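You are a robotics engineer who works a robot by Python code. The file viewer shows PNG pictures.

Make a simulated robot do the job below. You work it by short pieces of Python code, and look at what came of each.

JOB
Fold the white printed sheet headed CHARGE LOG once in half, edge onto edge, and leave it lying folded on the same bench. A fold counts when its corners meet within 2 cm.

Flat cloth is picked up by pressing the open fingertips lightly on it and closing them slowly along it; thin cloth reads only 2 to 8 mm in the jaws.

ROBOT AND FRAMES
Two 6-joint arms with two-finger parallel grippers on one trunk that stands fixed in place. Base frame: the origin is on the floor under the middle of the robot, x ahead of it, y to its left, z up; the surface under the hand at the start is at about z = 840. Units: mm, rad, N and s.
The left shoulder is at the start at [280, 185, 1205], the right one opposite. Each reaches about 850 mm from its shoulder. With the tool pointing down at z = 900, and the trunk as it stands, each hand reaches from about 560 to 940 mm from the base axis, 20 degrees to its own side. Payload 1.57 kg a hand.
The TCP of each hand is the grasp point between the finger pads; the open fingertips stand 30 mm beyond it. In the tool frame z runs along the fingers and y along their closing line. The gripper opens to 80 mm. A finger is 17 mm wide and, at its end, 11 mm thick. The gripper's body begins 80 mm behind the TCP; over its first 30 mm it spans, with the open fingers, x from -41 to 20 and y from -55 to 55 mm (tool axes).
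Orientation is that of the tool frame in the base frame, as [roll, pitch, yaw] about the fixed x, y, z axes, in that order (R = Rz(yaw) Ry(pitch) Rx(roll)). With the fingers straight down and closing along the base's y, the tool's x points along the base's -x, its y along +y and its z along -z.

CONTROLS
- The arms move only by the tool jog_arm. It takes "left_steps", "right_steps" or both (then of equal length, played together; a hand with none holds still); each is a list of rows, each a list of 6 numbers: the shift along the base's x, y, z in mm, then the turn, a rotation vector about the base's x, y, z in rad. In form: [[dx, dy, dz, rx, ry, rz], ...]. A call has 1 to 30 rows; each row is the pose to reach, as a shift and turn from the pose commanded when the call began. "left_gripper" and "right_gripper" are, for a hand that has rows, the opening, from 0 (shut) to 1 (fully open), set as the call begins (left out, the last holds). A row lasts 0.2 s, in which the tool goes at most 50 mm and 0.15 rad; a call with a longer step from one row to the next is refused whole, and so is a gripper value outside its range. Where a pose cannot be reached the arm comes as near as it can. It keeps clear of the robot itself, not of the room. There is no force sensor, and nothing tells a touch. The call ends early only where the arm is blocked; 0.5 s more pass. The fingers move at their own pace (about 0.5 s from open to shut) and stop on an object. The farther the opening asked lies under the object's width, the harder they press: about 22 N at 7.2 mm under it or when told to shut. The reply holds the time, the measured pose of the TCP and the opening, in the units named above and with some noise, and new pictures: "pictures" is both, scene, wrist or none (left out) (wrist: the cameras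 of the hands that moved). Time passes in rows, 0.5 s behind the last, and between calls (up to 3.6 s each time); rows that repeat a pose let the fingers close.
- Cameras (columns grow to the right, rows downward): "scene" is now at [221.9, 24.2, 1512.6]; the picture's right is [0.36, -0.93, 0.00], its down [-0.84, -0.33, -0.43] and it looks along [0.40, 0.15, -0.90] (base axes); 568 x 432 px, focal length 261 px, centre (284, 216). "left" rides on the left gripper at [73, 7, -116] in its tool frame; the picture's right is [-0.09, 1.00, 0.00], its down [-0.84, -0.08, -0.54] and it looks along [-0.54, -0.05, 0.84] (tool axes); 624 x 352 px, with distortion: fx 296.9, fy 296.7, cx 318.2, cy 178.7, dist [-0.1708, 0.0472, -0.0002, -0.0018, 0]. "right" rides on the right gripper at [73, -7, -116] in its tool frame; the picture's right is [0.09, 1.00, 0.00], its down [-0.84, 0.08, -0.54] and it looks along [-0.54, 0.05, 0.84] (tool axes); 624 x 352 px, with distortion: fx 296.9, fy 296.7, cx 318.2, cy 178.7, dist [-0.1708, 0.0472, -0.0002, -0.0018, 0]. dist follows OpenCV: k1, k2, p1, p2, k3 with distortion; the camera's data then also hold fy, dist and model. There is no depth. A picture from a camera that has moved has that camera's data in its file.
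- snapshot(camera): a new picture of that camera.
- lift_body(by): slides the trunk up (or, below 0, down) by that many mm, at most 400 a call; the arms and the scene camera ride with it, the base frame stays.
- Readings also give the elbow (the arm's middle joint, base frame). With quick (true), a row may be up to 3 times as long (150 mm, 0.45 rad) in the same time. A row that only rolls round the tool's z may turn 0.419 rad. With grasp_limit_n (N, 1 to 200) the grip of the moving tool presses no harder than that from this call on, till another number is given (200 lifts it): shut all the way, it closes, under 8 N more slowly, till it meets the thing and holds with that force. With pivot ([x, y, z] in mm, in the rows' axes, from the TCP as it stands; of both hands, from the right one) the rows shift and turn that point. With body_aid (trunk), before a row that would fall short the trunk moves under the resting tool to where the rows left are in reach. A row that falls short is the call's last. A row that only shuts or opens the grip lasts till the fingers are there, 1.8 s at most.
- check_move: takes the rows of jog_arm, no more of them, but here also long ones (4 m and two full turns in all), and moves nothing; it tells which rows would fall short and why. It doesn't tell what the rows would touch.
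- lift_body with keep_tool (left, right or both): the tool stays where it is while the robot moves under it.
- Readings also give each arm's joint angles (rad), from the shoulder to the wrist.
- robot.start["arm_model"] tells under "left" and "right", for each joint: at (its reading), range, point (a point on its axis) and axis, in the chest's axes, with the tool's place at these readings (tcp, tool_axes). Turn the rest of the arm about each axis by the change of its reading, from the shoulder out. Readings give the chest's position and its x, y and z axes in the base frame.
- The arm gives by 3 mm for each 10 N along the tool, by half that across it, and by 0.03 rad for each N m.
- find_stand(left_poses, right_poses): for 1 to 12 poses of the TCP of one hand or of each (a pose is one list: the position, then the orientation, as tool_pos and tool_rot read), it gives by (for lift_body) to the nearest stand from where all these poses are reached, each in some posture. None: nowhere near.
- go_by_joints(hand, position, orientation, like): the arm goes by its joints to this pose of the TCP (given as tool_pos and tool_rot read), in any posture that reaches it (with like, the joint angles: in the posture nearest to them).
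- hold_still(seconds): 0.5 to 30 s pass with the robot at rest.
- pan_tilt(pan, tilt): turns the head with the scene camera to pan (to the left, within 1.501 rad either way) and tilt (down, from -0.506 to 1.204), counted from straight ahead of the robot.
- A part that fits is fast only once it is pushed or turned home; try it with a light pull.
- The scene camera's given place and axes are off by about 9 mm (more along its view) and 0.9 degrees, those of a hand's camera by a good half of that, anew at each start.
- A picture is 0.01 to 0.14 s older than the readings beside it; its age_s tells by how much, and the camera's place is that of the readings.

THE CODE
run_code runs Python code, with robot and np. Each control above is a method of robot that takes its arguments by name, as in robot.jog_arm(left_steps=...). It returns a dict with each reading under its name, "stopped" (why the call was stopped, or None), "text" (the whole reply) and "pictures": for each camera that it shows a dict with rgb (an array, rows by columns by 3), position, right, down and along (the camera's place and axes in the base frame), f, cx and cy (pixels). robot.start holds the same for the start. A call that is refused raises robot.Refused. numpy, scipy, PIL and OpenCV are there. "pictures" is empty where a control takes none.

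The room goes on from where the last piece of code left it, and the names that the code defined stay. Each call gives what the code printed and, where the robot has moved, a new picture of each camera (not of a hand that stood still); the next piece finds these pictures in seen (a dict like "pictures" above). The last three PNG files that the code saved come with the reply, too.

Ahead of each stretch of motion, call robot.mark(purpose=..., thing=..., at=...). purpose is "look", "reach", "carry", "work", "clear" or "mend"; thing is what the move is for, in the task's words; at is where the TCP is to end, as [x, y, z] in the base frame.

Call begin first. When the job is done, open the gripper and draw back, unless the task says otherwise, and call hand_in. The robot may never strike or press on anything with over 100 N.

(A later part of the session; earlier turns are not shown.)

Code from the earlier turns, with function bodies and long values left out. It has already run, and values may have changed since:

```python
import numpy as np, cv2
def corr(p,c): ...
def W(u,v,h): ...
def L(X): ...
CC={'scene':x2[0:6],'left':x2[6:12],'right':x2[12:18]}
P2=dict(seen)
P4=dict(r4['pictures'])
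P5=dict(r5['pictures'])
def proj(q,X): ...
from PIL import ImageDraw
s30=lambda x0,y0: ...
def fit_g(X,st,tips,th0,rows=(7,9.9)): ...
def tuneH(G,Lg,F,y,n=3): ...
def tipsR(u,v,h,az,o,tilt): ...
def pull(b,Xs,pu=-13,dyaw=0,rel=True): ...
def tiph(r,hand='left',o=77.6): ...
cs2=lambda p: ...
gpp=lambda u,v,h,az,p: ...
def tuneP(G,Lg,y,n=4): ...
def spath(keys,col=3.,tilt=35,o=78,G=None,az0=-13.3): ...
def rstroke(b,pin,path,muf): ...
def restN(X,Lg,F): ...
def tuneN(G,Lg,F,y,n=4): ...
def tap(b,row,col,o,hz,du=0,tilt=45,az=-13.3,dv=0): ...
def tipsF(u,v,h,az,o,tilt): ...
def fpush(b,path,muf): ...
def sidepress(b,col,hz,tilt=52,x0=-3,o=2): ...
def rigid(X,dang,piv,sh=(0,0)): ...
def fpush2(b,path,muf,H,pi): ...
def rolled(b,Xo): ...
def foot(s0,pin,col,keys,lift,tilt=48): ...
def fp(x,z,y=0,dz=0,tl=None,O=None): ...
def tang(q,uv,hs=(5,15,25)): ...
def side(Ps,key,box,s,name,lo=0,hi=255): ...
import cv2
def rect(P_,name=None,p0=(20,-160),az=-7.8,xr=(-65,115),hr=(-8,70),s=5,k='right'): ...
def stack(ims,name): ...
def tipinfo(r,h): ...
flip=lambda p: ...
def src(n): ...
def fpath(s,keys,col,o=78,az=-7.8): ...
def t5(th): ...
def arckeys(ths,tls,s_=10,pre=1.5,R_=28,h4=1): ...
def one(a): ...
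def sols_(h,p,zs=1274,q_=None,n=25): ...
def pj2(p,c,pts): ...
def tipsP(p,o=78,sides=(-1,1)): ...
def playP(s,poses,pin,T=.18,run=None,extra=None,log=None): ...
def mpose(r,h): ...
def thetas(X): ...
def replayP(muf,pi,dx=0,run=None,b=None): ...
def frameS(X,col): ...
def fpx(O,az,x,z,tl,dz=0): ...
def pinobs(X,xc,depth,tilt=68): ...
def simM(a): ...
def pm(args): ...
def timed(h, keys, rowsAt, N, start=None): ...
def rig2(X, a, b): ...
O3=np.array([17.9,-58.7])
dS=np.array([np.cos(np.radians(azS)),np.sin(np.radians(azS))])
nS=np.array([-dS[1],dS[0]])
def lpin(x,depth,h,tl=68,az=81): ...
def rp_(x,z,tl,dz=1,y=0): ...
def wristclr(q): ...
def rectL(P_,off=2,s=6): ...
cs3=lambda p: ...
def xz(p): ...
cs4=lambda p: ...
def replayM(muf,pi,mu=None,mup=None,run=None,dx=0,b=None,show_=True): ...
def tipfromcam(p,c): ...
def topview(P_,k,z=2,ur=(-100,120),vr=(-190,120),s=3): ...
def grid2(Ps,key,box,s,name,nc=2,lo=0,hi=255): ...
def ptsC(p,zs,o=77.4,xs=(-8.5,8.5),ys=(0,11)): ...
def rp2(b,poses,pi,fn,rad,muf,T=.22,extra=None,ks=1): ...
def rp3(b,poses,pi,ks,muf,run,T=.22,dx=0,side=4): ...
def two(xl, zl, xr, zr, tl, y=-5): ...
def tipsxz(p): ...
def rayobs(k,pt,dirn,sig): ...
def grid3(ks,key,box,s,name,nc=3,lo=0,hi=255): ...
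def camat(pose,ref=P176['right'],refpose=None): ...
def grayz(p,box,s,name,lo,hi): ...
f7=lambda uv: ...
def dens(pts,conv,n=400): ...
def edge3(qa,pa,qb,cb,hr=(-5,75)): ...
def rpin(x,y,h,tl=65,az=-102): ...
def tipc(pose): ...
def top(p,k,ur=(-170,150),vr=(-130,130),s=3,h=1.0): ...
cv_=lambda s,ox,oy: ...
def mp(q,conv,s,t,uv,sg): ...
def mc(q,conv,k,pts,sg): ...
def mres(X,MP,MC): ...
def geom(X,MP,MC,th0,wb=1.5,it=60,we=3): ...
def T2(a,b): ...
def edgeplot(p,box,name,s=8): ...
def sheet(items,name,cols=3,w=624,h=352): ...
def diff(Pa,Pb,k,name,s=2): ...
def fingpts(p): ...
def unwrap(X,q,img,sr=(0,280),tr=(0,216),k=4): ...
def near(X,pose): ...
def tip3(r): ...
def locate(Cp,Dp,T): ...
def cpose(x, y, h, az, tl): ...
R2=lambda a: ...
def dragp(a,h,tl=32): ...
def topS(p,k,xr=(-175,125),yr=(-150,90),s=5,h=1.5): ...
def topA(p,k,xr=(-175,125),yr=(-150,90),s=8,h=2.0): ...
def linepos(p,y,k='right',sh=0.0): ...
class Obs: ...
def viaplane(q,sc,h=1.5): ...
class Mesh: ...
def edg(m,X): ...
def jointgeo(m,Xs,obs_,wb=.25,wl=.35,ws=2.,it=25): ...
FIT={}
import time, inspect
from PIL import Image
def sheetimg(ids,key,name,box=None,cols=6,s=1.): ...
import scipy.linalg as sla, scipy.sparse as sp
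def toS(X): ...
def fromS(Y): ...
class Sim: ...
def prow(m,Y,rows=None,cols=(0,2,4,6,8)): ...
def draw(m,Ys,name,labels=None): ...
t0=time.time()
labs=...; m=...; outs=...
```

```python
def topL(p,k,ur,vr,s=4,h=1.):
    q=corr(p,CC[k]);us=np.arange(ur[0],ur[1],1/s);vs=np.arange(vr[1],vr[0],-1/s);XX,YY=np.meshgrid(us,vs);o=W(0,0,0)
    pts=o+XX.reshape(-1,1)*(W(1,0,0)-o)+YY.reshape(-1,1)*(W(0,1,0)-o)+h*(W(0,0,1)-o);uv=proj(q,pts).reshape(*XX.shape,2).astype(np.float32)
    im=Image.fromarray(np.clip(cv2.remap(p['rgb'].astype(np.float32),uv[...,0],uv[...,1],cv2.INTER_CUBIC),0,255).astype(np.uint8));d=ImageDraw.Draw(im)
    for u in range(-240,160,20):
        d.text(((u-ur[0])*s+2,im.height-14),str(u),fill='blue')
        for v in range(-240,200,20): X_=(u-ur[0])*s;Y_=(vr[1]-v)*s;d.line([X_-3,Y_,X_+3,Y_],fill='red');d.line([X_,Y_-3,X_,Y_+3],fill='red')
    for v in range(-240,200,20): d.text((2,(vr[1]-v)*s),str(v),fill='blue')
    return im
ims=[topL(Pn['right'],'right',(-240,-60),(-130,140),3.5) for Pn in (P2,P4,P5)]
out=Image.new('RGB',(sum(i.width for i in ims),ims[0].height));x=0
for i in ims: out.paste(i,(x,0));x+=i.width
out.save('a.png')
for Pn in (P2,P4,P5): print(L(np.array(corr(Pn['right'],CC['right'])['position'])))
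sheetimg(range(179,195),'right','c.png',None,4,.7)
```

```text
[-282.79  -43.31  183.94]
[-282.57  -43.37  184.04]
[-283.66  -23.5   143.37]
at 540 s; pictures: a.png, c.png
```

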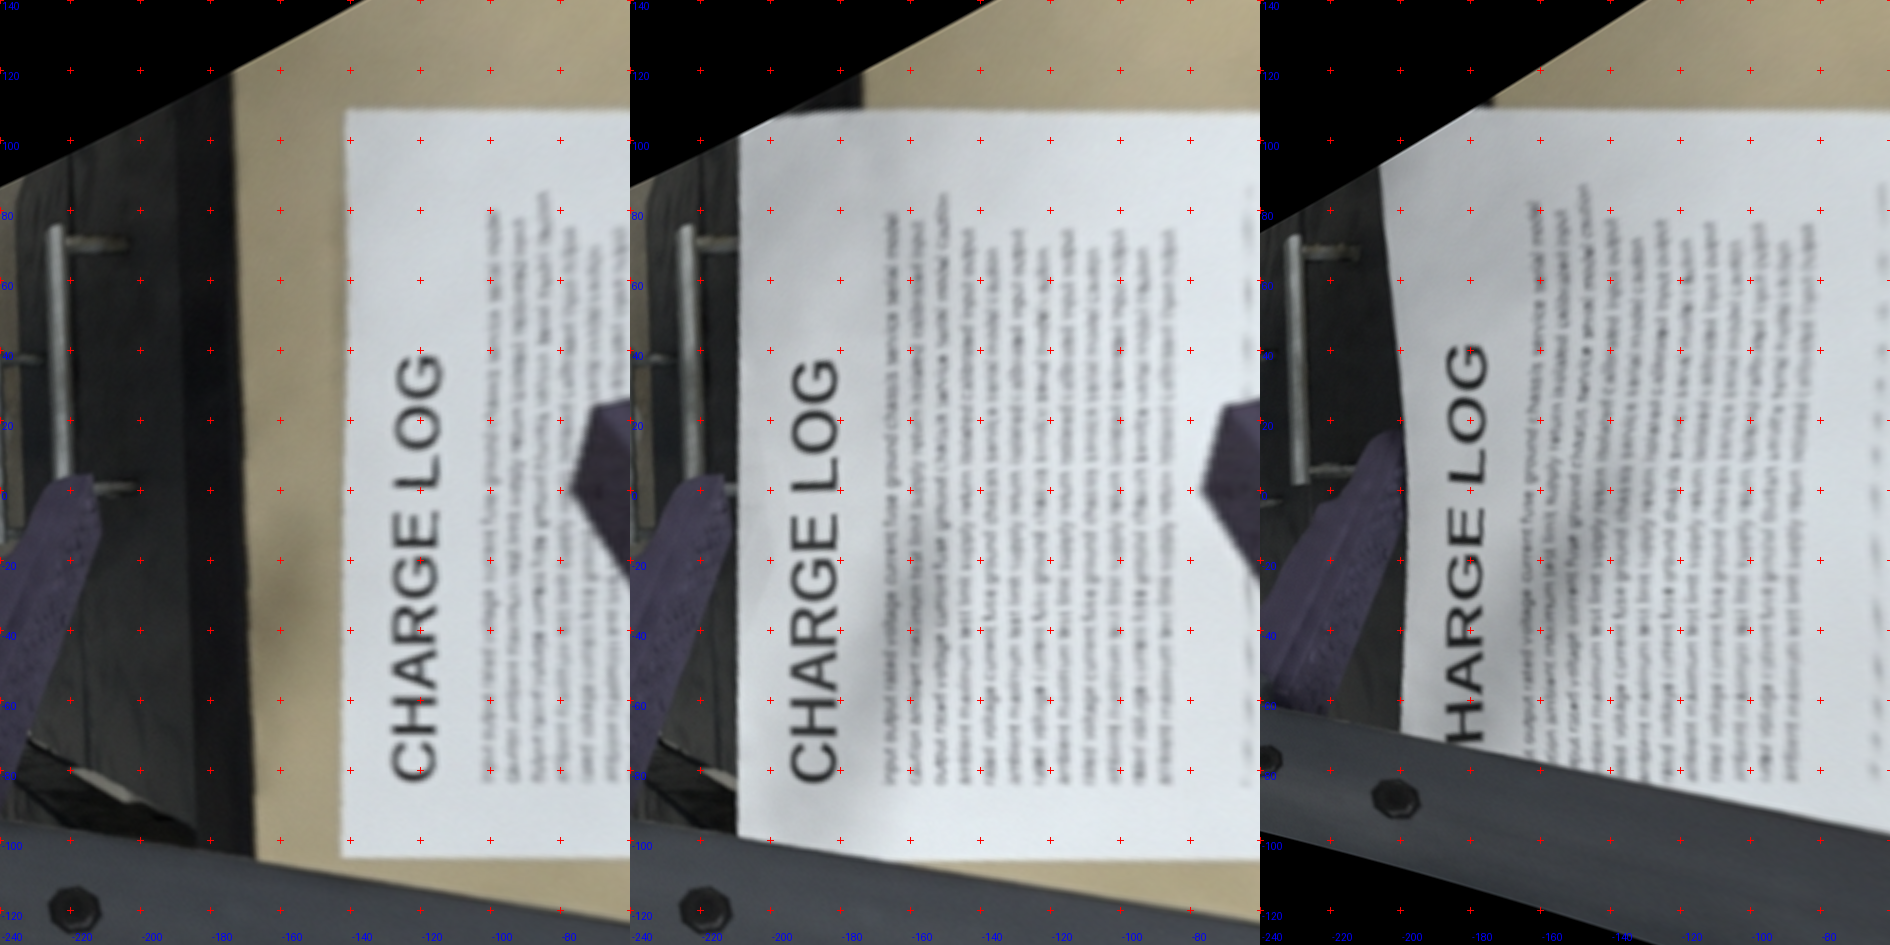

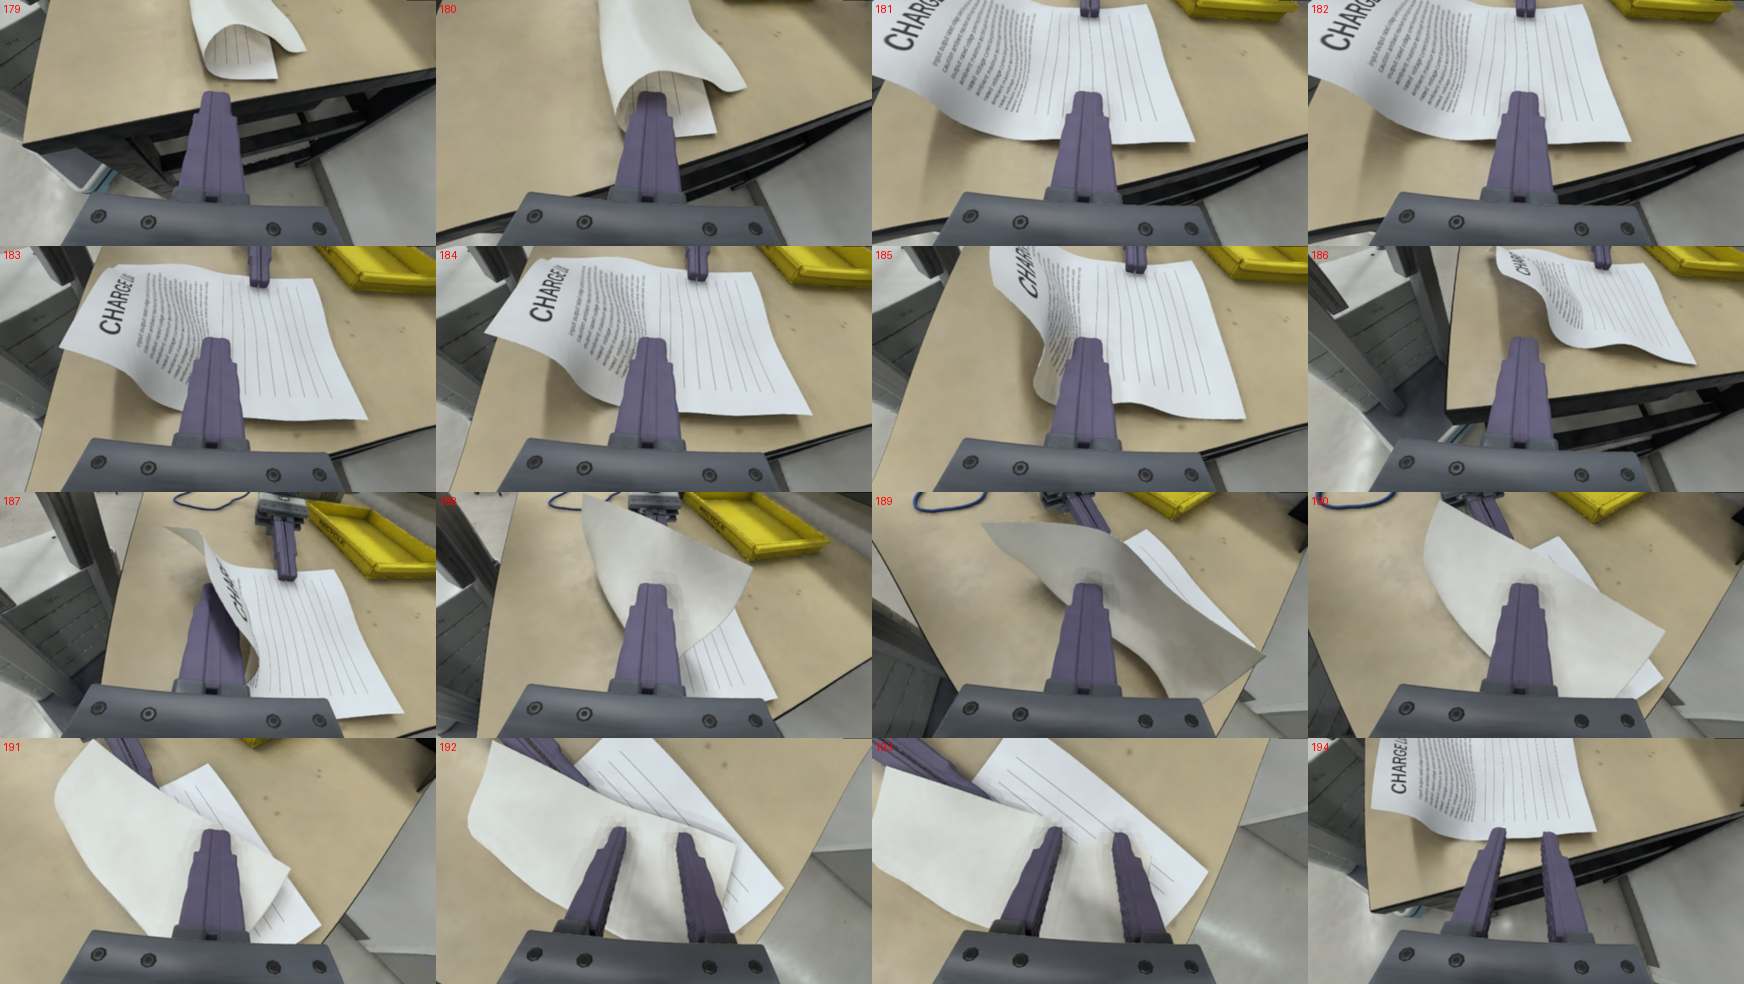

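```python
t0=time.time();outs=[];labs=[]
for dg in (0,1):
    m,Xs,Lr=FIT[dg];sm=Sim(m,Lr,70,ke=1000.);sm.kc=100.;Y=toS(Xs[0]);pin=[(m.lin(78,24),np.array([33,56,1.]),np.array([1,1,20.]))]
    Y2=sm.relax(Y,pin,n=300,visc=.02);print(dg,sm.n,sm.d,time.time()-t0);outs+=[Y,Y2];labs+=['fit %d'%dg,'relaxed']
draw(m,outs,'a.png',labs)
```

```text
0 66 0.00966219280882008 0.5864059925079346
1 32 0.009559707372606141 0.8428478240966797
at 540 s; pictures: a.png
```

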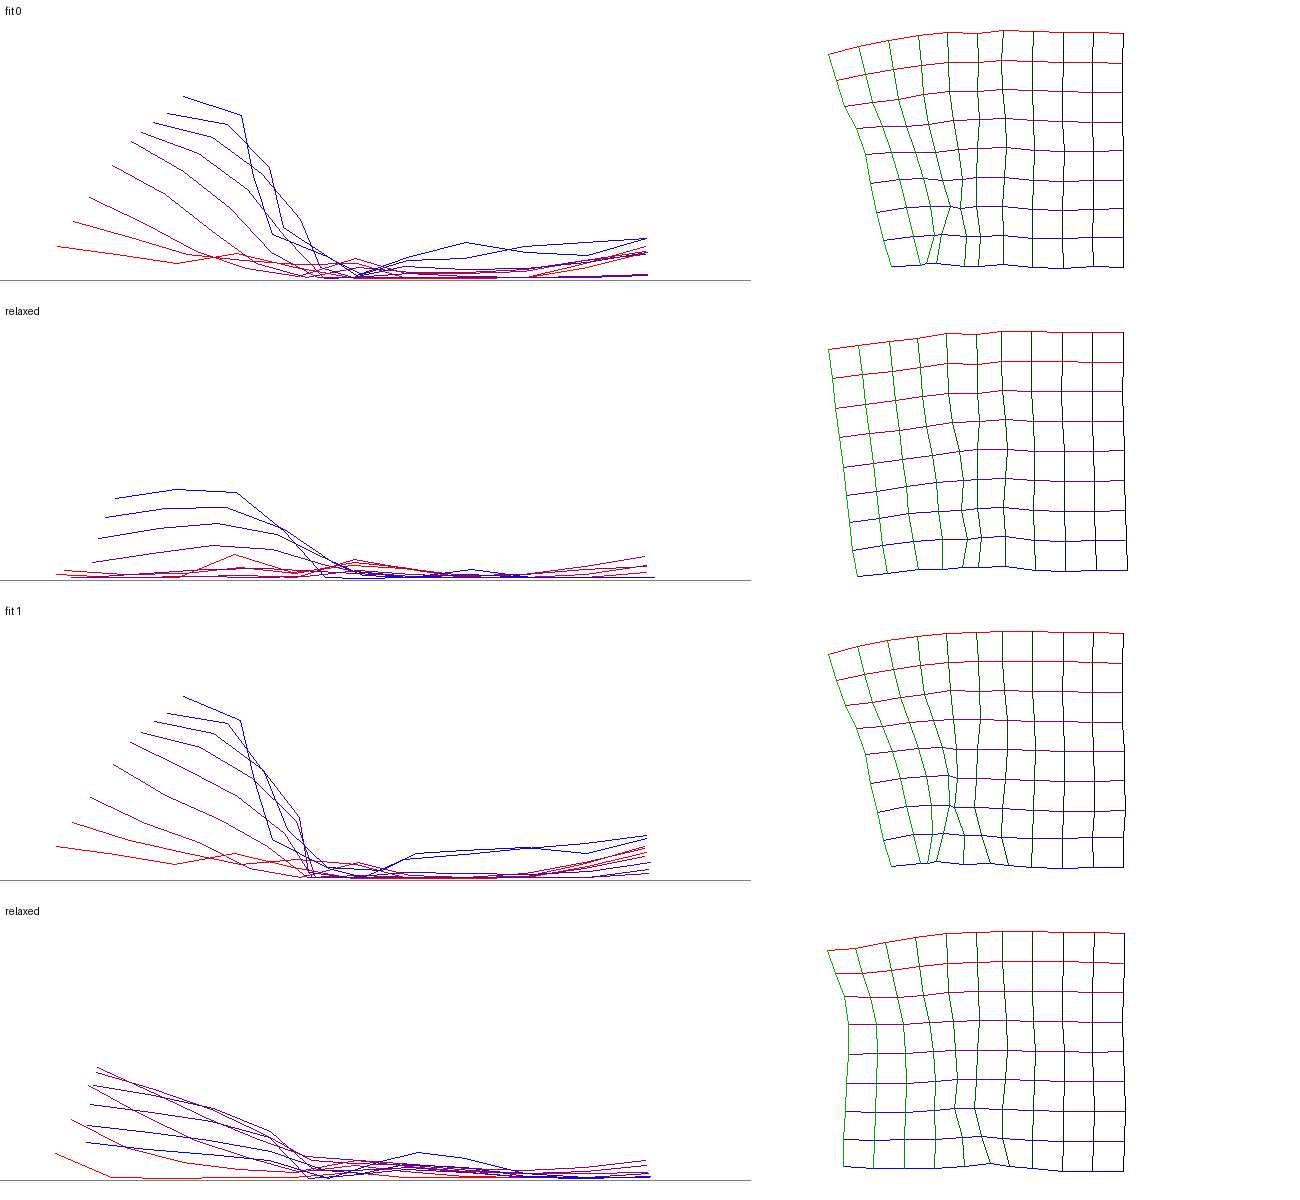

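```python
def foldsim(sm,Y,top=1,over=0.,n=40,pin=True):
    m=sm.m;sm.top=top;G=np.arange(m.N).reshape(m.ni,m.nj);mv,fx=(G[-1],G[0]) if top==1 else (G[0],G[-1]);I_=np.eye(m.N)
    mv2=G[-2] if top==1 else G[1];fx2=G[2] if top==1 else G[-3]
    P0_=Y[mv].copy();P1_=Y[fx].copy();P1_[:,2]=6;P1_[:,0]+=over*top;base=[(I_[v],np.r_[Y[v,:2],1.],np.array([3,3,5.])) for v in fx2[[2,6]]]
    for k in range(1,n+1):
        a=np.pi*k/n;w=(1-np.cos(a))/2;Pk=P0_*(1-w)+P1_*w;Pk[:,2]+=105*np.sin(a)
        hold=base+[(I_[mv[j]],Pk[j],2.) for j in (1,7)]
        for _ in range(2): Y=sm.step(Y,hold,visc=.02)
    Y=sm.relax(Y,hold,n=40,visc=.02)
    return Y,base
def gaps(m,Y):
    G=Y.reshape(m.ni,m.nj,3);a=G[-1,0]-G[0,0];b=G[-1,-1]-G[0,-1];return 'D-A %s %.0f C-B %s %.0f H %.0f'%(np.round(a),np.linalg.norm(a),np.round(b),np.linalg.norm(b),Y[:,2].max())
t0=time.time();outs=[];labs=[]
for dg in (0,1):
    m,Xs,Lr=FIT[dg];sm=Sim(m,Lr,70,ke=1000.);sm.kc=100.;Y=sm.relax(toS(Xs[0]),None,n=100,visc=.02)
    Yh,base=foldsim(sm,Y);Yf=sm.relax(Yh,None,n=300,visc=.02);print(dg,gaps(m,Yh),'|',gaps(m,Yf),sm.n,time.time()-t0);outs+=[Yh,Yf];labs+=['held','free']
draw(m,outs,'a.png',labs)
```

```text
0 D-A [ 4. -8. 11.] 15 C-B [-10.  -5.   1.] 12 H 65 | D-A [ 16. -38.  13.] 43 C-B [-43. -29.  -0.] 52 H 67 147 2.618567943572998
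1 D-A [-3.  5. 11.] 12 C-B [-3.  8.  3.] 9 H 53 | D-A [-102.   32.   55.] 120 C-B [-18.  53.  21.] 60 H 60 299 5.740653991699219
at 540 s; pictures: a.png
```

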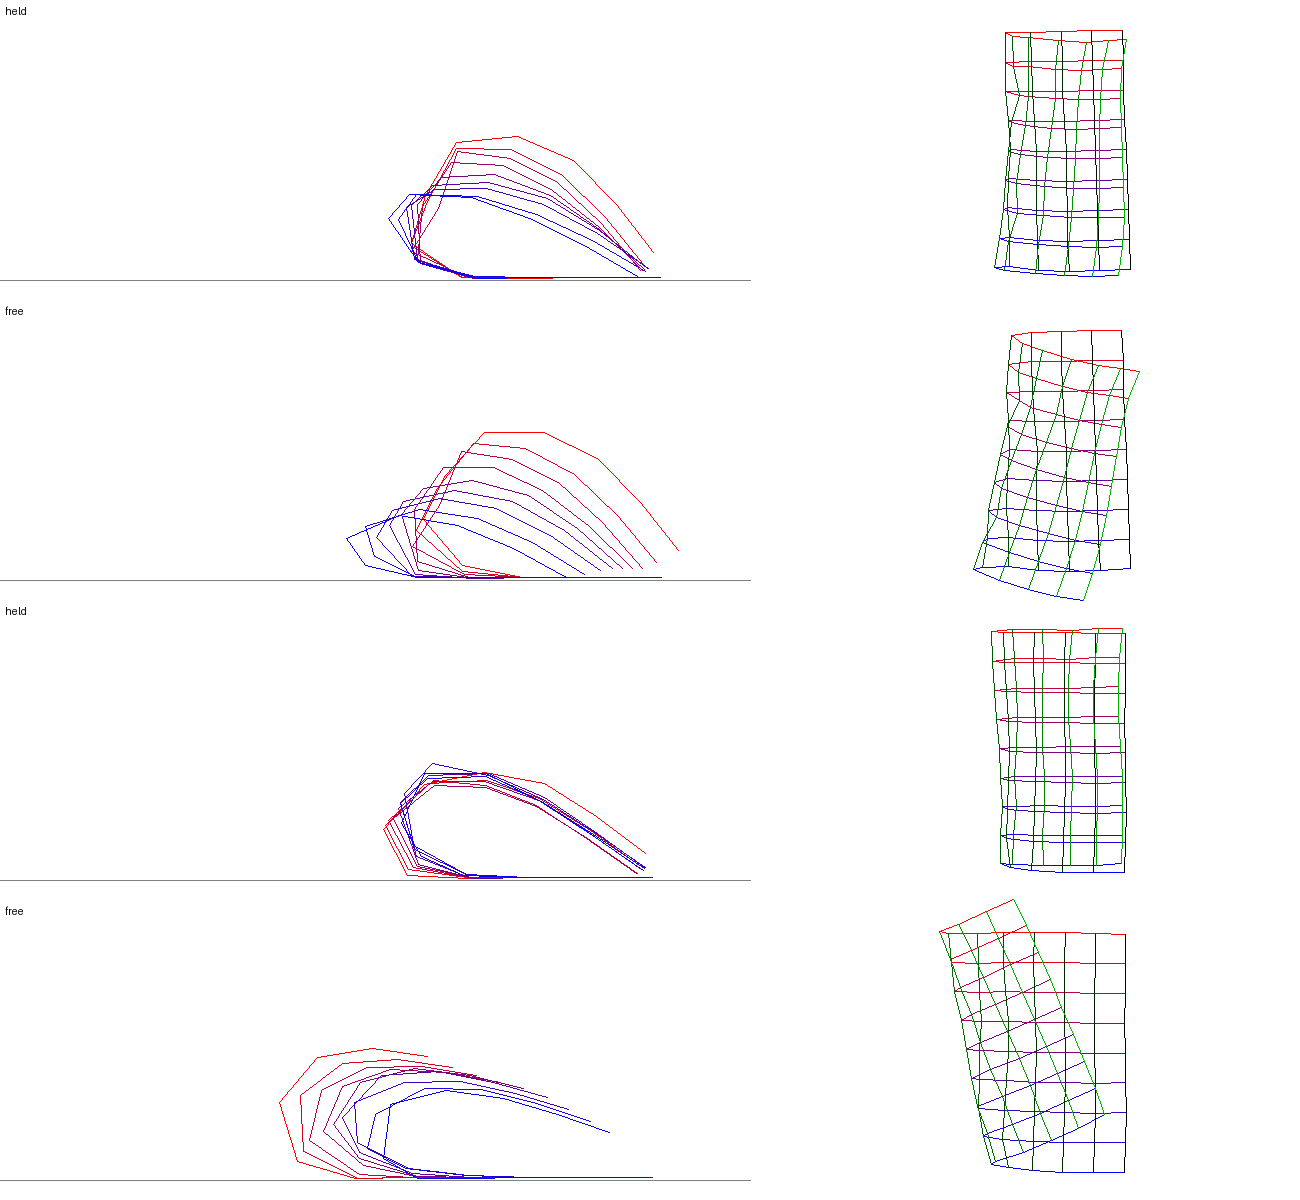

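```python
def flatfold(m,Y,row=5,top=1):
    G=Y.reshape(m.ni,m.nj,3).copy()
    for j in range(m.nj):
        for i in (range(row+1,m.ni) if top==1 else range(row)):
            G[i,j,0]=2*G[row,j,0]-G[i,j,0];G[i,j,2]=4
    G[...,2]=np.minimum(G[...,2],4);
    if top==1: G[:row+1,:,2]=1
    else: G[row:,:,2]=1
    return G.reshape(-1,3)
t0=time.time();outs=[];labs=[]
for dg in (0,1):
    m,Xs,Lr=FIT[dg];sm=Sim(m,Lr,70,ke=1000.);sm.kc=100.
    Y=flatfold(m,toS(Xs[1]));I_=np.eye(m.N);G=np.arange(m.N).reshape(m.ni,m.nj)
    Y=sm.relax(Y,None,n=40,visc=.5,ceil=(I_,np.full(m.N,5.)))
    c=G[5:7][:,[0,3,5,8]].ravel();Yh=sm.relax(Y,None,n=100,visc=.05,ceil=(I_[c],np.full(len(c),3.)))
    Yf=sm.relax(Yh,None,n=300,visc=.02);print(dg,gaps(m,Yh),'|',gaps(m,Yf),sm.n,time.time()-t0);outs+=[Yh,Yf];labs+=['held','free']
draw(m,outs,'a.png',labs)
```

```text
0 D-A [  2. -12.   8.] 15 C-B [-21.  -3.  31.] 37 H 37 | D-A [  2. -26.  10.] 28 C-B [-43. -20.   1.] 47 H 50 115 1.0613806247711182
1 D-A [  4. -10.   2.] 11 C-B [-24.  -9.  -3.] 26 H 27 | D-A [-259.  -57.   28.] 267 C-B [-247.  -45.   33.] 253 H 51 299 3.3154587745666504
at 540 s; pictures: a.png
```

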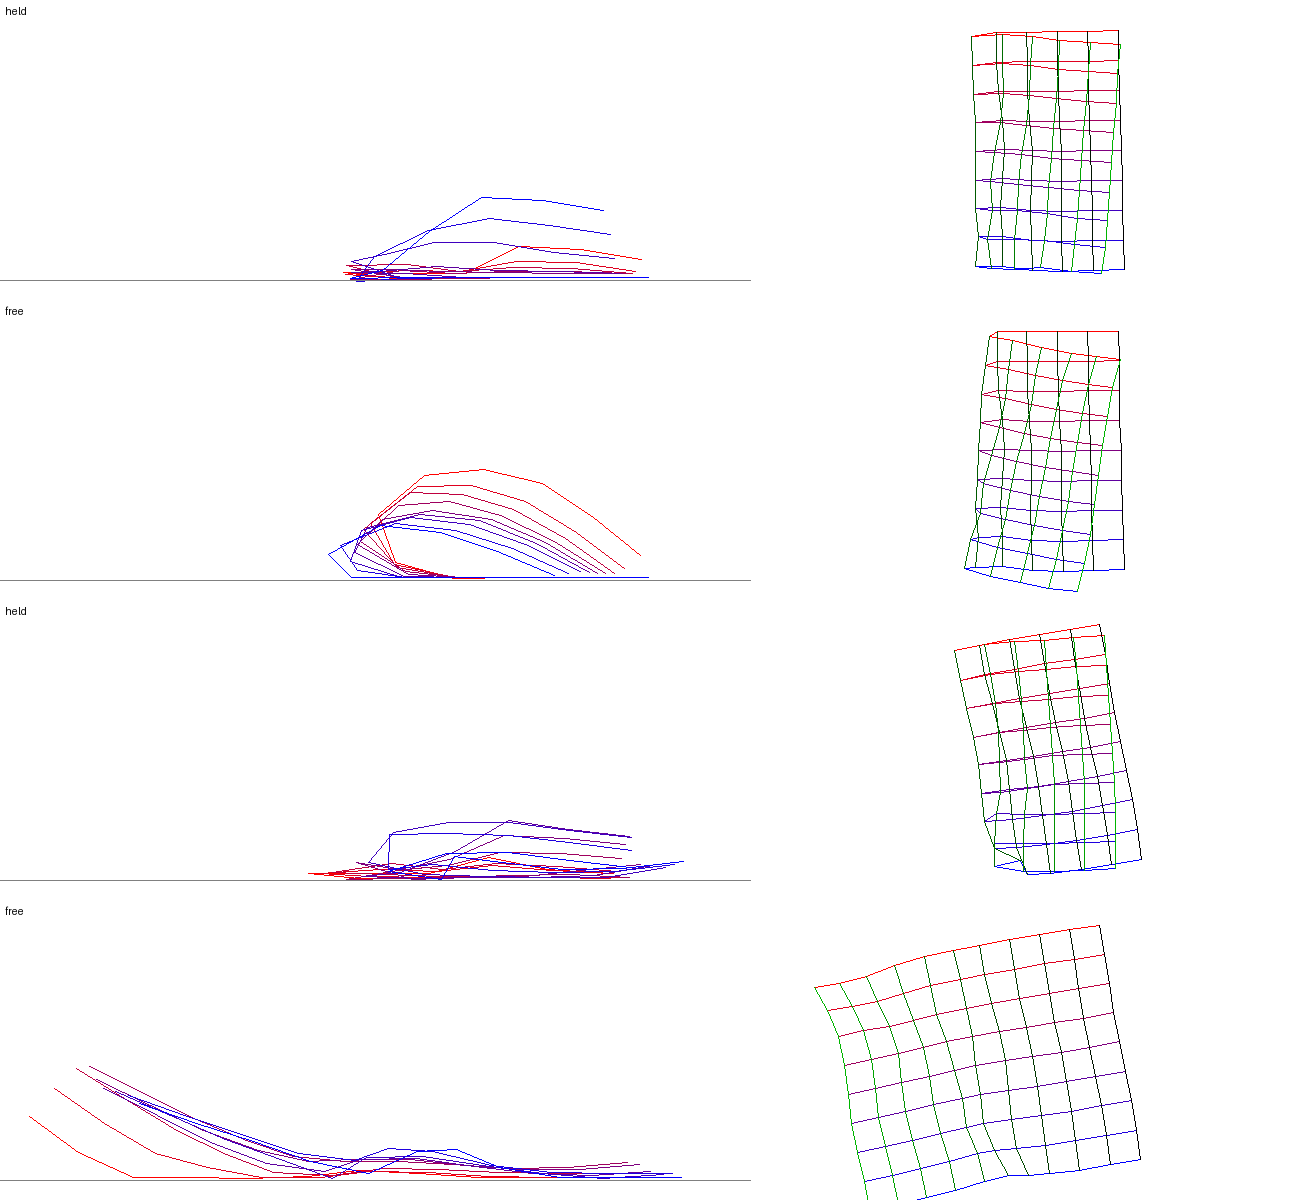

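```python
def bandL(m,Lr,bands,only_less=True):
    # set the bands (i -> length per column) with consistent diagonals
    Lr=Lr.copy();I=m.I
    for i,a in bands.items():
        a=np.ones(m.nj)*a
        for j in range(m.nj):
            e=m.eid[(I(i,j),I(i+1,j))];Lr[e]=min(Lr[e],a[j]);a[j]=Lr[e]
        for j in range(m.nj-1):
            e=m.eid.get((I(i,j),I(i+1,j+1)),m.eid.get((I(i,j+1),I(i+1,j))));Lr[e]=min(Lr[e],np.sqrt(m.w**2+a[j]*a[j+1]))
    return Lr
def startflat(m,Lr):
    Y=np.zeros((m.ni,m.nj,3));Y[...,1]=80-np.arange(m.nj)*m.w;Y[...,2]=1;Y[0,:,0]=111
    for i in range(m.ni-1): Y[i+1,:,0]=Y[i,:,0]-np.mean([Lr[m.eid[(m.I(i,j),m.I(i+1,j))]] for j in range(m.nj)])
    Y[...,2]+=np.random.default_rng(0).uniform(0,2,Y.shape[:2]);return Y.reshape(-1,3)
def trial(m,Lr,top=1,ell=70,over=0):
    sm=Sim(m,Lr,ell,ke=1000.);sm.kc=100.;sm.top=0;Y=sm.relax(startflat(m,Lr),None,n=40,visc=.05)
    Yh,base=foldsim(sm,Y,top,over,n=24);Yf=sm.relax(Yh,None,n=200,visc=.02,tol=.02);return Yf,sm
t0=time.time();m=FIT[1][0]
for a,b in ((28,28),(23,14),(20,20),(14,14),(10,10),(23,5),(14,5)):
    for top in ((1,) if a==b else (1,-1)):
        Yf,sm=trial(m,bandL(m,m.L0,{4:a,5:b}),top);print(a,b,top,gaps(m,Yf),sm.n,round(time.time()-t0))
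```

```text
28 28 1 D-A [-279.    5.   -0.] 279 C-B [-279.    5.    0.] 279 H 1 91 2
23 14 1 D-A [-9.  0.  2.] 9 C-B [-9.  0.  2.] 9 H 3 6 2
23 14 -1 D-A [ 9.  0. -2.] 9 C-B [ 9.  0. -2.] 9 H 3 6 3
20 20 1 D-A [-0.  0.  2.] 2 C-B [-0.  0.  2.] 2 H 3 6 4
14 14 1 D-A [-0.  0.  2.] 2 C-B [0. 0. 2.] 2 H 3 6 5
10 10 1 D-A [-0.  0.  2.] 2 C-B [0. 0. 2.] 2 H 3 6 5
23 5 1 D-A [-18.   0.   2.] 19 C-B [-18.   0.   2.] 18 H 3 6 6
23 5 -1 D-A [19.  0. -2.] 19 C-B [18.  0. -2.] 18 H 3 6 7
14 5 1 D-A [-9.  0.  2.] 10 C-B [-9.  0.  2.] 9 H 3 6 8
14 5 -1 D-A [ 9.  0. -2.] 10 C-B [ 9.  0. -2.] 9 H 4 6 9
at 540 s; pictures: none, as the robot has not moved
```

```python
t0=time.time();outs=[];labs=[]
for dg in (0,1):
    m,Xs,Lr=FIT[dg]
    for a,b in ((22,14),(14,14),(8,8)):
        for top in (1,-1):
            Yf,sm=trial(m,bandL(m,Lr,{4:a,5:b}),top);print(dg,a,b,top,gaps(m,Yf),sm.n,round(time.time()-t0))
            if a==14: outs.append(Yf);labs.append('%d %d'%(dg,top))
draw(m,outs,'a.png',labs)
```

```text
0 22 14 1 D-A [ -8. -10.   9.] 15 C-B [-31.  -7.   2.] 31 H 34 76 2
0 22 14 -1 D-A [  4. -10.  -3.] 12 C-B [25. -9. -0.] 27 H 31 90 4
0 14 14 1 D-A [-7.  0.  7.] 9 C-B [-12.   2.   2.] 12 H 25 23 5
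0 14 14 -1 D-A [ 5. -2. -4.] 7 C-B [10. -0. -1.] 10 H 28 14 6
0 8 8 1 D-A [ -5. -16.   2.] 17 C-B [-36.  -7.  43.] 57 H 46 27 7
0 8 8 -1 D-A [-13.  -7. -52.] 54 C-B [  0.  -5. -59.] 59 H 60 49 8
1 22 14 1 D-A [-35.  18.  12.] 42 C-B [ 2. 25.  2.] 25 H 39 112 10
1 22 14 -1 D-A [33. 28.  4.] 43 C-B [-7. 28.  0.] 29 H 47 199 13
1 14 14 1 D-A [-15.  12.   9.] 21 C-B [ 7. 15.  1.] 17 H 28 55 15
1 14 14 -1 D-A [14. 14. -2.] 20 C-B [-10.  16.   0.] 19 H 31 133 17
1 8 8 1 D-A [-11.   8.   8.] 16 C-B [ 4. 11.  2.] 12 H 24 38 18
1 8 8 -1 D-A [ 8.  7. -5.] 12 C-B [-6. 10.  0.] 12 H 12 50 20
at 540 s; pictures: a.png
```

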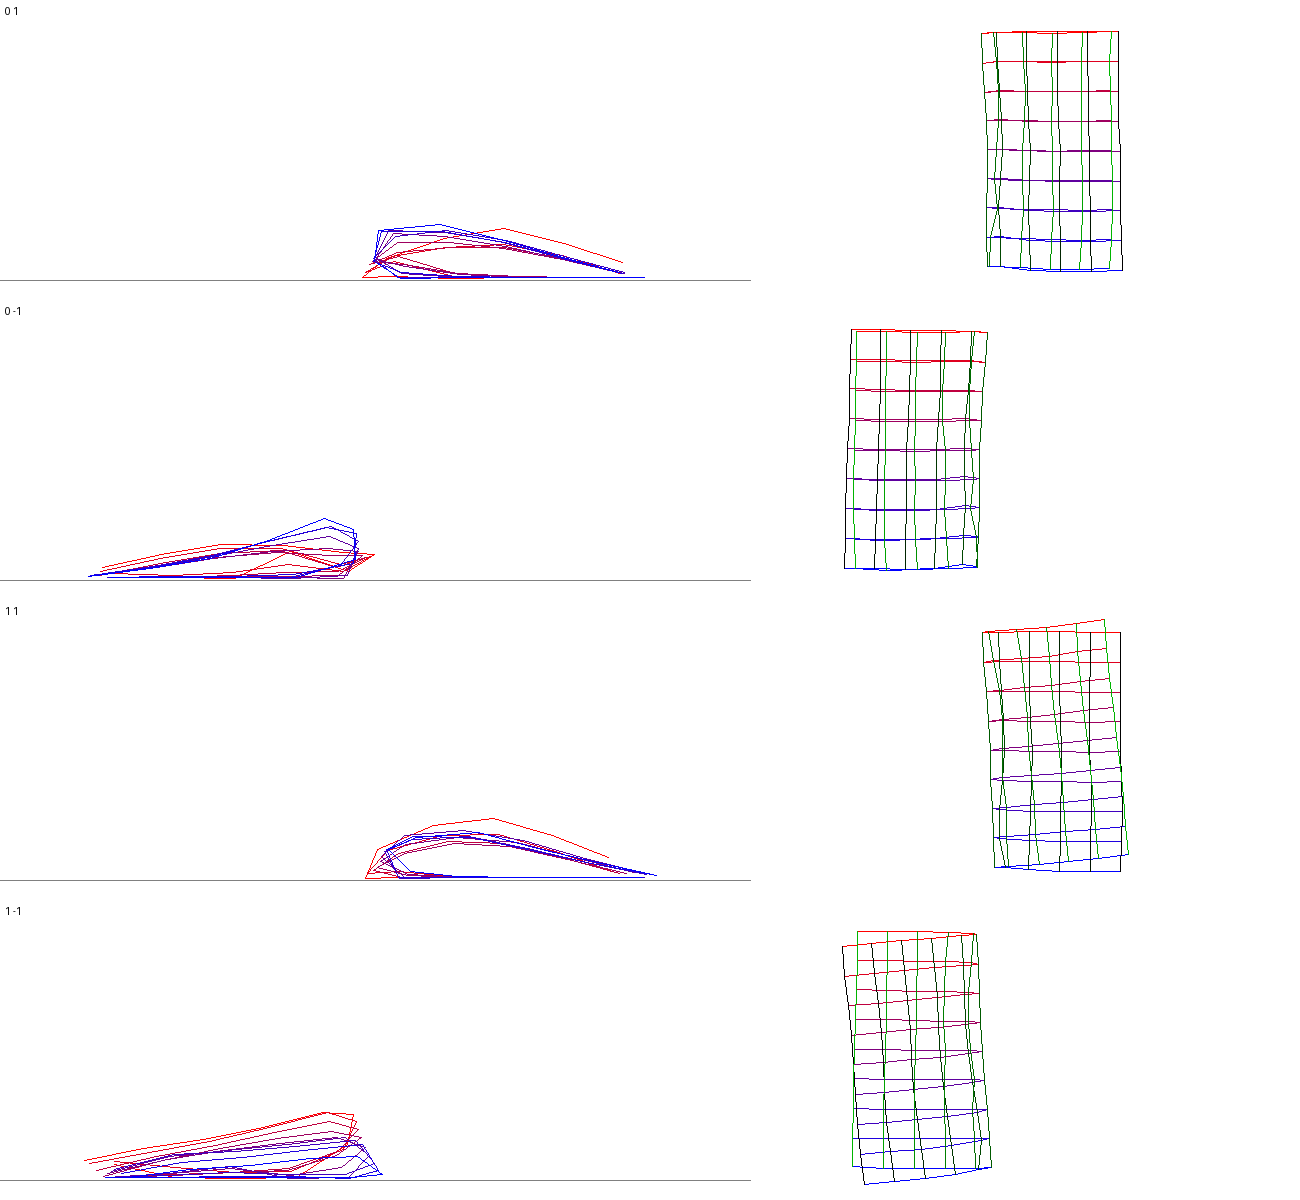

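```python
def pstep(sm,Y,hold,Fy,**k):
    Y=sm.step(Y,hold,**k);l=np.linalg.norm(sm.m.D@Y,axis=1);sm.Lr=np.minimum(sm.Lr,l+Fy/sm.ke);return Y
def pinchsim(sm,Y,jobs,Fy,extra=[],n=20):
    m=sm.m;H=[]
    for i,c,to in jobs:
        wa=m.lin(i*m.l-1e-6,min(c,7.999)*m.w);wb=m.lin((i+1)*m.l-1e-6,min(c,7.999)*m.w);H.append([wa,wb,wa@Y,wb@Y,to,c,i])
    kk=np.array([3000,3000,0.]);I_=np.eye(m.N)
    for k in range(1,11):
        hold=extra+[(w,np.r_[p[:2],p[2]+(1-p[2])*k/10],np.array([3,3,3000.])) for h in H for w,p in((h[0],h[2]),(h[1],h[3]))]
        Y=pstep(sm,Y,hold,Fy,visc=.05)
    for h in H: h[2]=h[0]@Y;h[3]=h[1]@Y
    for k in range(1,n+9):
        hold=list(extra)
        for wa,wb,pa,pb,to,c,i in H:
            d=max(pa[0]-pb[0]-to,0)*min(k/n,1)/2;hold+=[(wa,np.r_[pa[0]-d,pa[1],1],20000.),(wb,np.r_[pb[0]+d,pb[1],1],20000.)]
        Y=pstep(sm,Y,hold,Fy,visc=.05,it=4)
    for k in range(25): Y=pstep(sm,Y,extra,Fy,visc=.05)
    return Y
t0=time.time();RES={}
for dg in (0,1):
  for Fy in (200,2000):
    m,Xs,Lr=FIT[dg];sm=Sim(m,Lr,70,ke=3000.);sm.kc=3000.;sm.top=0;Y=sm.relax(toS(Xs[1]),None,n=40,visc=.05)
    for jobs in ([(5,2.5,15)],[(5,.5,15)],[(4,.5,14),(4,7.5,14)],[(4,2.5,14),(4,5.5,14)],[(4,4,14)]):
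        Y=pinchsim(sm,Y,jobs,Fy)
    print(dg,Fy,round(time.time()-t0));m.show(sm.Lr);RES[dg,Fy]=sm.Lr.copy()
    Yf,s2=trial(m,sm.Lr,1);print(gaps(m,Yf))
```

```text
0 200 4
0-1  99 100 100 100 100  99 100  99 100 |d  99 100 100  99 100 100 100 100 |row 100 101 101 101 101 101 101 101
1-2  99  99  99  96  94  98  99 100 100 |d 100 100  98  97  99 100 100 100 |row 100 101 101 101 101 101 101 101
2-3 100 100  99  97  96  98 100 100 100 |d 100  99  97  95  98  99  98  97 |row  97  98  99  98 100 100 100 100
3-4  96  95  95  87  88  93  96  93  98 |d 100  94  88  81  91  93  89  90 |row 100  95  96  97  98  99  99 100
4-5  57  61  57  65  69  63  57  56  58 |d  80  78  74  76  80  76  73  78 |row 101  98  95  97  97  98 100 100
5-6  58  57  58  51  55  45  55  51  54 |d  87  86  79  79  75  82  73  82 |row 100 100  98 100  95 100  95  98
6-7 100  90  86  85  86  92  85  99 100 |d  99  98  92  90  94  98  89  99 |row 100 100 100 100 100  98  98 100
7-8 100  93  85  89  98  99  98 100 101 |d  99  98  94  97  99 100  98  99 |row 101 100 100 100  99  99 100 100
8-9 100  98  98  97  97 100  99 100 100 |d 100  99  98  99  99 100  99  98 |row 101 100 100 100 100 100 100 100
9-10  99  98  99  99  98 100 100 100 100 |d 100 100  99  99  99  99  98  94 |row 100 100 101 100 100 100 100  97
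D-A [  7. -22.   7.] 24 C-B [-38. -17.   8.] 42 H 38
0 2000 9
0-1  99 100 100 100 100  99 100  99 100 |d  99 100 100  99 100 100 100 100 |row 100 101 101 101 101 101 101 101
1-2  99  99  99  96  94  98  99 100 100 |d 100 100  98  97  99 100 100 100 |row 100 101 101 101 101 101 101 101
2-3 100 100  99  97  96  98 100 100 100 |d 100  99  97  95  98  99  98  97 |row 100 100 100 100 100 100 100 100
3-4  99 100  96  89  91  95  98  93  99 |d 100  97  90  89  94  96  89  90 |row 100  99  99  99  99  99  99 100
4-5  69  73  62  78  77  78  58  58  73 |d  96  94  85  80  89  88  86  95 |row 101  98  96  98  98  99 100 100
5-6  59  63  65  51  59  48  55  51  54 |d  96  98  91  85  80  83  77  82 |row 100 100 100 100 100 100 100  99
6-7 100  90  87  85  86  92  85  99 100 |d  99  98  93  90  94  98  89  99 |row 100 100 100 100 100  98  98 100
7-8 100  93  87  89  98  99  98 100 101 |d  99  98  94  97 100 100  98  99 |row 101 100 100 100  99  99 100 100
8-9 100  98  98  97  97 100  99 100 100 |d 100  99  99  99  99 100  99  98 |row 101 100 100 100 100 100 100 100
9-10  99  98  99  99  98 100 100 100 100 |d 100 100  99  99  99  99  98  94 |row 100 100 101 100 100 100 100  97
D-A [-0. -8.  5.] 9 C-B [-6. -5. -0.] 8 H 37
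1 200 15
0-1  98 100 100  99 100  99 100 100 100 |d 100 100 100 100 100 100  99  99 |row 100 101 101 101 101 101 101 101
1-2  99  99  98  96  93  96 100 100 101 |d 100 100 100 100 100 100  99  99 |row 100 101 101 101 101 101 101 100
2-3 100 100  98  94  92  98 100 100 100 |d 100 100 100 100  98  99 100 100 |row 101 101 101 100  99  99 100  98
3-4 100  99  91  89  86  92  98  99  77 |d 100 100  99  98  93  96  99 101 |row 101  99 100  97  98  98  97  98
4-5  73  75  70  82  83  71  71  65  53 |d  81  82  80  88  80  75  84  91 |row 101  97  97  98  96  93  98  99
5-6  59  59  58  50  55  61  63  59  89 |d  90  89  85  83  84  78  87  90 |row 100  99 100  98  99 100 100 100
6-7 100  93  85  83  81  94  91  94 100 |d  96  93  91  92  96  96  98  98 |row 100  99  99  99  99  99  99 100
7-8  99  91  89  90  98  99  98 100 100 |d  96  94  94  97  98  98 100 100 |row 101  99  99 100 100 100 100 100
8-9 100  98  98  98  98  99  99 100 100 |d 100 100 100  98  99 100 100 100 |row 101 100 100 100 100 100 100 100
9-10 100  99  99  99  99 100 100 100 100 |d  98  99  99  99  99 100 100 100 |row 100 100 100 101 101 101 100  95
D-A [-62.  28.  13.] 69 C-B [-11.  34.   4.] 36 H 45
1 2000 19
0-1  98 100 100  99 100  99 100 100 100 |d 100 100 100 100 100 100  99  99 |row 100 101 101 101 101 101 101 101
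1-2  99  99  98  96  93  96 100 100 101 |d 100 100 100 100 100 100  99  99 |row 100 101 101 101 101 101 101 100
2-3 100 100  98  94  94  98 100 100 100 |d 100 100 100 100  99  99 100 100 |row 101 101 101 100 100 100 100  98
3-4 100  99  91  89  92  96  98  99  77 |d 100 100  99  98  96  98 100 101 |row 101 100 100 100 100 100  98  98
4-5  85  80  86  87  94  81  92  71  64 |d  90  93  96  95  95  88  97  99 |row 101  99  99  99  97  99  98  99
5-6  71  68  68  49  64  63  67  59  89 |d 100  99  97  89  84  78  91  90 |row 100 100 100 100 100 100 100 100
6-7 100  93  85  83  85  97  92  94 100 |d  96  93  91  93  96  96  98  98 |row 100 100  99  99  99  99  99 100
7-8  99  91  89  90  98 100  98 100 100 |d  96  94  94  97  99  98 100 100 |row 101  99  99 100 100 100 100 100
8-9 100  98  98  98  98  99  99 100 100 |d 100 100 100  99  99 100 100 100 |row 101 100 100 100 100 100 100 100
9-10 100  99  99  99  99 100 100 100 100 |d  98  99  99 100  99 100 100 100 |row 100 100 100 101 101 101 100  95
D-A [-241.   -1.   44.] 245 C-B [-258.   14.    0.] 258 H 49
at 540 s; pictures: none, as the robot has not moved
```

```python
print(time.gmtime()[3:5])
class Sim2(Sim):
    def setup(s,Fy,floor=.0,muf=1.5):
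        m=s.m;s.Fy=Fy;s.floor=floor;s.muf=muf;s.kc=1000.;ws={}
        for t in m.T:
            for a in range(5):
                for b in range(5-a):
                    w=np.zeros(m.N);w[t]=np.array([a,b,4-a-b])/4;ws[tuple(np.round((w@m.R)[:2],2))]=w
        s.Ws=np.array(list(ws.values()));s.fing=[];s.Lmin=np.minimum(s.Lr,floor*m.L0);s.Nf=[];return s
    def step(s,X0,hold=None,visc=.03,it=3,fing=None,**kw):
        # fing: list of (centre now, centre before, half x, half y)
        m=s.m;X=X0.copy();n=m.N*3;Wp=s.pairs(X0) if s.top else np.zeros((0,m.N));gap=Wp@X0[:,2];Wp=Wp[gap>-8];gap=gap[gap>-8];eps=.02
        C=[np.eye(m.N),Wp];c0=[np.ones(m.N),np.full(len(Wp),2.)];c0p=list(c0);mu=[np.full(m.N,s.mu),np.full(len(Wp),s.mus)];mv=[np.zeros((m.N+len(Wp),2))];S_=s.Ws@X0;s.Nf=[]
        for p,q,hx,hy in fing or []:
            a=(abs(S_[:,0]-q[0])<hx+1)&(abs(S_[:,1]-q[1])<hy+1)&(S_[:,2]<q[2]+4);k=a.sum();C.append(-s.Ws[a]);c0.append(np.full(k,1-p[2]));c0p.append(np.full(k,1-q[2]));mu.append(np.full(k,s.muf));mv.append(-np.tile((p-q)[:2],(k,1)));s.Nf.append(s.kc*np.maximum(S_[a,2]+1-q[2],0).sum())
        C=np.vstack(C);c0=np.concatenate(c0);c0p=np.concatenate(c0p);mu=np.concatenate(mu);mv=np.vstack(mv);Nn=s.kc*np.maximum(c0p-C@X0[:,2],0);a=Nn>0;Wf=C[a];Ff=(mu*Nn)[a];tf=Wf@X0[:,:2]+mv[a]
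        Hw=np.array([h[0] for h in hold]) if hold else np.zeros((0,m.N));Hp=np.array([h[1] for h in hold]) if hold else np.zeros((0,3));Hk=np.array([h[2]*np.ones(3) for h in hold]) if hold else np.zeros((0,3))
        def En(X):
            l=np.linalg.norm(m.D@X,axis=1);c=np.maximum(s.Lr-l-Y_,0)
            return .5*s.kb*np.sum(X*(m.Q@X))+X[:,2].sum()+.5*s.ke*((l-s.Lr)**2-c**2).sum()+.5*visc*((X-X0)**2).sum()+.5*s.kc*(np.maximum(c0-C@X[:,2],0)**2).sum()+Ff@np.sqrt(((Wf@X[:,:2]-tf)**2).sum(1)+eps**2)+.5*(Hk*(Hw@X-Hp)**2).sum()
        Y_=np.where(s.Lr>s.Lmin+.05,s.Fy/s.ke,1e9)
        for _ in range(it):
            e=m.D@X;l=np.linalg.norm(e,axis=1);u=e/l[:,None];dl=l-s.Lr;f=s.ke*np.maximum(dl,-Y_);kk=np.where(dl<-Y_,s.ke*Y_/np.maximum(-dl,1e-9),s.ke)
            g=s.kb*m.Q@X+m.D.T@(f[:,None]*u)+visc*(X-X0)+Hw.T@(Hk*(Hw@X-Hp));g[:,2]+=1
            uu=u[:,:,None]*u[:,None,:];Bk=(kk[:,None,None]*uu+np.maximum(f/l,0)[:,None,None]*(np.eye(3)-uu)).ravel()
            H=s.H0+np.bincount(s.ix,np.r_[Bk,Bk,-Bk,-Bk],n*n).reshape(n,n);H[np.diag_indices(n)]+=visc
            gp_=C@X[:,2]-c0;a=gp_<0;Wa=C[a];g[:,2]+=s.kc*Wa.T@gp_[a];H[2::3,2::3]+=s.kc*Wa.T@Wa
            d=Wf@X[:,:2]-tf;c=Ff/np.sqrt((d**2).sum(1)+eps**2);g[:,:2]+=Wf.T@(c[:,None]*d);Hf=Wf.T@(c[:,None]*Wf);H[0::3,0::3]+=Hf;H[1::3,1::3]+=Hf
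            for a in range(3): H[a::3,a::3]+=Hw.T@(Hk[:,a,None]*Hw)
            dx=-sla.cho_solve(sla.cho_factor(H,check_finite=False),g.ravel(),check_finite=False).reshape(-1,3);E0=En(X);t=1.
            while t>.002 and En(X+t*dx)>E0: t*=.5
            X=X+t*dx
        l=np.linalg.norm(m.D@X,axis=1);s.Lr=np.maximum(np.minimum(s.Lr,l+s.Fy/s.ke),s.Lmin)
        return X
def movef(sm,Y,A,B,n,hold=None,it=6):
    # fingers from A to B: lists of (x,y,z,hx,hy)
    A=np.array(A,float);B=np.array(B,float)
    for k in range(n):
        p=A+(B-A)*(k+1)/n;q=A+(B-A)*k/n;Y=sm.step(Y,hold,visc=.03,it=it,fing=[(a[:3],b[:3],a[3],a[4]) for a,b in zip(p,q)])
    return Y
def up(A,z): return [(a[0],a[1],z,a[3],a[4]) for a in A]
def press(sm,Y,A,hold,B=None):
    Y=movef(sm,Y,up(A,62),up(A,8),36,hold,4);Y=movef(sm,Y,up(A,8),A,16,hold,8)
    if B is not None: Y=movef(sm,Y,A,B,24,hold,10);A=B
    Nf=np.round(np.array(sm.Nf)/2050,1);Y=movef(sm,Y,A,up(A,6),6,hold);Y=movef(sm,Y,up(A,6),up(A,56),12,hold,3)
    return Y,Nf
def closed(dg,Fy,floor=0.,ell=70,Lr=None):
    m,Xs,L_=FIT[dg];sm=Sim2(m,L_ if Lr is None else Lr,ell,ke=1500.).setup(1e9,floor);sm.top=0;Y=sm.relax(startflat(m,sm.Lr),None,n=40,visc=.05)
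    Y,base=foldsim(sm,Y,1,0,n=24);sm.Fy=Fy;hold=[]
    for t in (2.2,5.5):
        for s_ in (8,):
            wb=m.lin(s_,t*m.w);wt=m.lin(279.4-s_,t*m.w);p=wb@Y;hold+=[(wb,np.r_[p[:2],1],300.),(wt,np.r_[p[:2],3.2],300.)]
    Y=sm.relax(Y,hold,n=25,visc=.03);return sm,Y,hold
t0=time.time();sm,Y,hold=closed(1,300);m=sm.m;print(gaps(m,Y),time.time()-t0);outs=[Y]
xn=Y[4,0]-131
for ys in ((-40,-121),(66,-14)):
    Y,Nf=press(sm,Y,[(xn+9,y,2.2,8.5,5.5) for y in ys],hold);print(Nf,gaps(m,Y),time.time()-t0);outs.append(Y)
m.show(sm.Lr);Yf=sm.relax(Y,None,n=200,visc=.02,tol=.02);print(gaps(m,Yf));draw(m,outs+[Yf],'a.png')
```

```text
(13, 50)
D-A [-1.  0.  2.] 2 C-B [-1.  2.  3.] 4 H 44 1.3282537460327148
[0.5 0.6] D-A [-0.  0.  2.] 2 C-B [-1.  2.  4.] 5 H 35 2.132883071899414
[0.1 0.3] D-A [-0.  0.  2.] 2 C-B [-1.  3.  4.] 5 H 33 2.827946662902832
0-1  98 100 100  99 100  99 100 100 100 |d 100 100 100 100 100 100  99  99 |row 100 101 101 101 101 101 101 101
1-2  99  99  98  96  93  96 100 100 101 |d 100 100 100 100 100 100  99  99 |row 100 101 101 101 101 101 101 100
2-3 100 100  98  94  94  98 100 100 100 |d 100 100 100 100  99  99 100 100 |row 101 101 101 100 100 100 100  98
3-4 100  99  91  89  92  96  98  99  77 |d 100 100  99  98  96  98 100 100 |row 101 100 100 100 100 100  98  98
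4-5  78  75  85  78  57  38  72  57  64 |d  90  91  96  92  83  78  96  98 |row 101  99  99  98  99  99  98  99
5-6  98  99  99  86  70  62  67  59  66 |d 100  99  98  87  82  78  80  76 |row 100 100 100 100 100 100 100 100
6-7 100  93  85  83  85  97  92  94 100 |d  96  93  91  93  96  96  98  89 |row 100 100  99  99  99  99  99 100
7-8  99  91  89  90  98 100  98 100 100 |d  96  94  94  97  99  98 100 100 |row 101  99  99 100 100 100 100 100
8-9 100  98  98  98  98  99  99 100 100 |d 100 100 100  99  99 100 100 100 |row 101 100 100 100 100 100 100 100
9-10 100  99  99  99  99 100 100 100 100 |d  98  99  99 100  99 100 100 100 |row 100 100 100 101 101 101 100  95
D-A [-12.  11.  11.] 20 C-B [ 5. 15.  5.] 16 H 37
at 540 s; pictures: a.png
```

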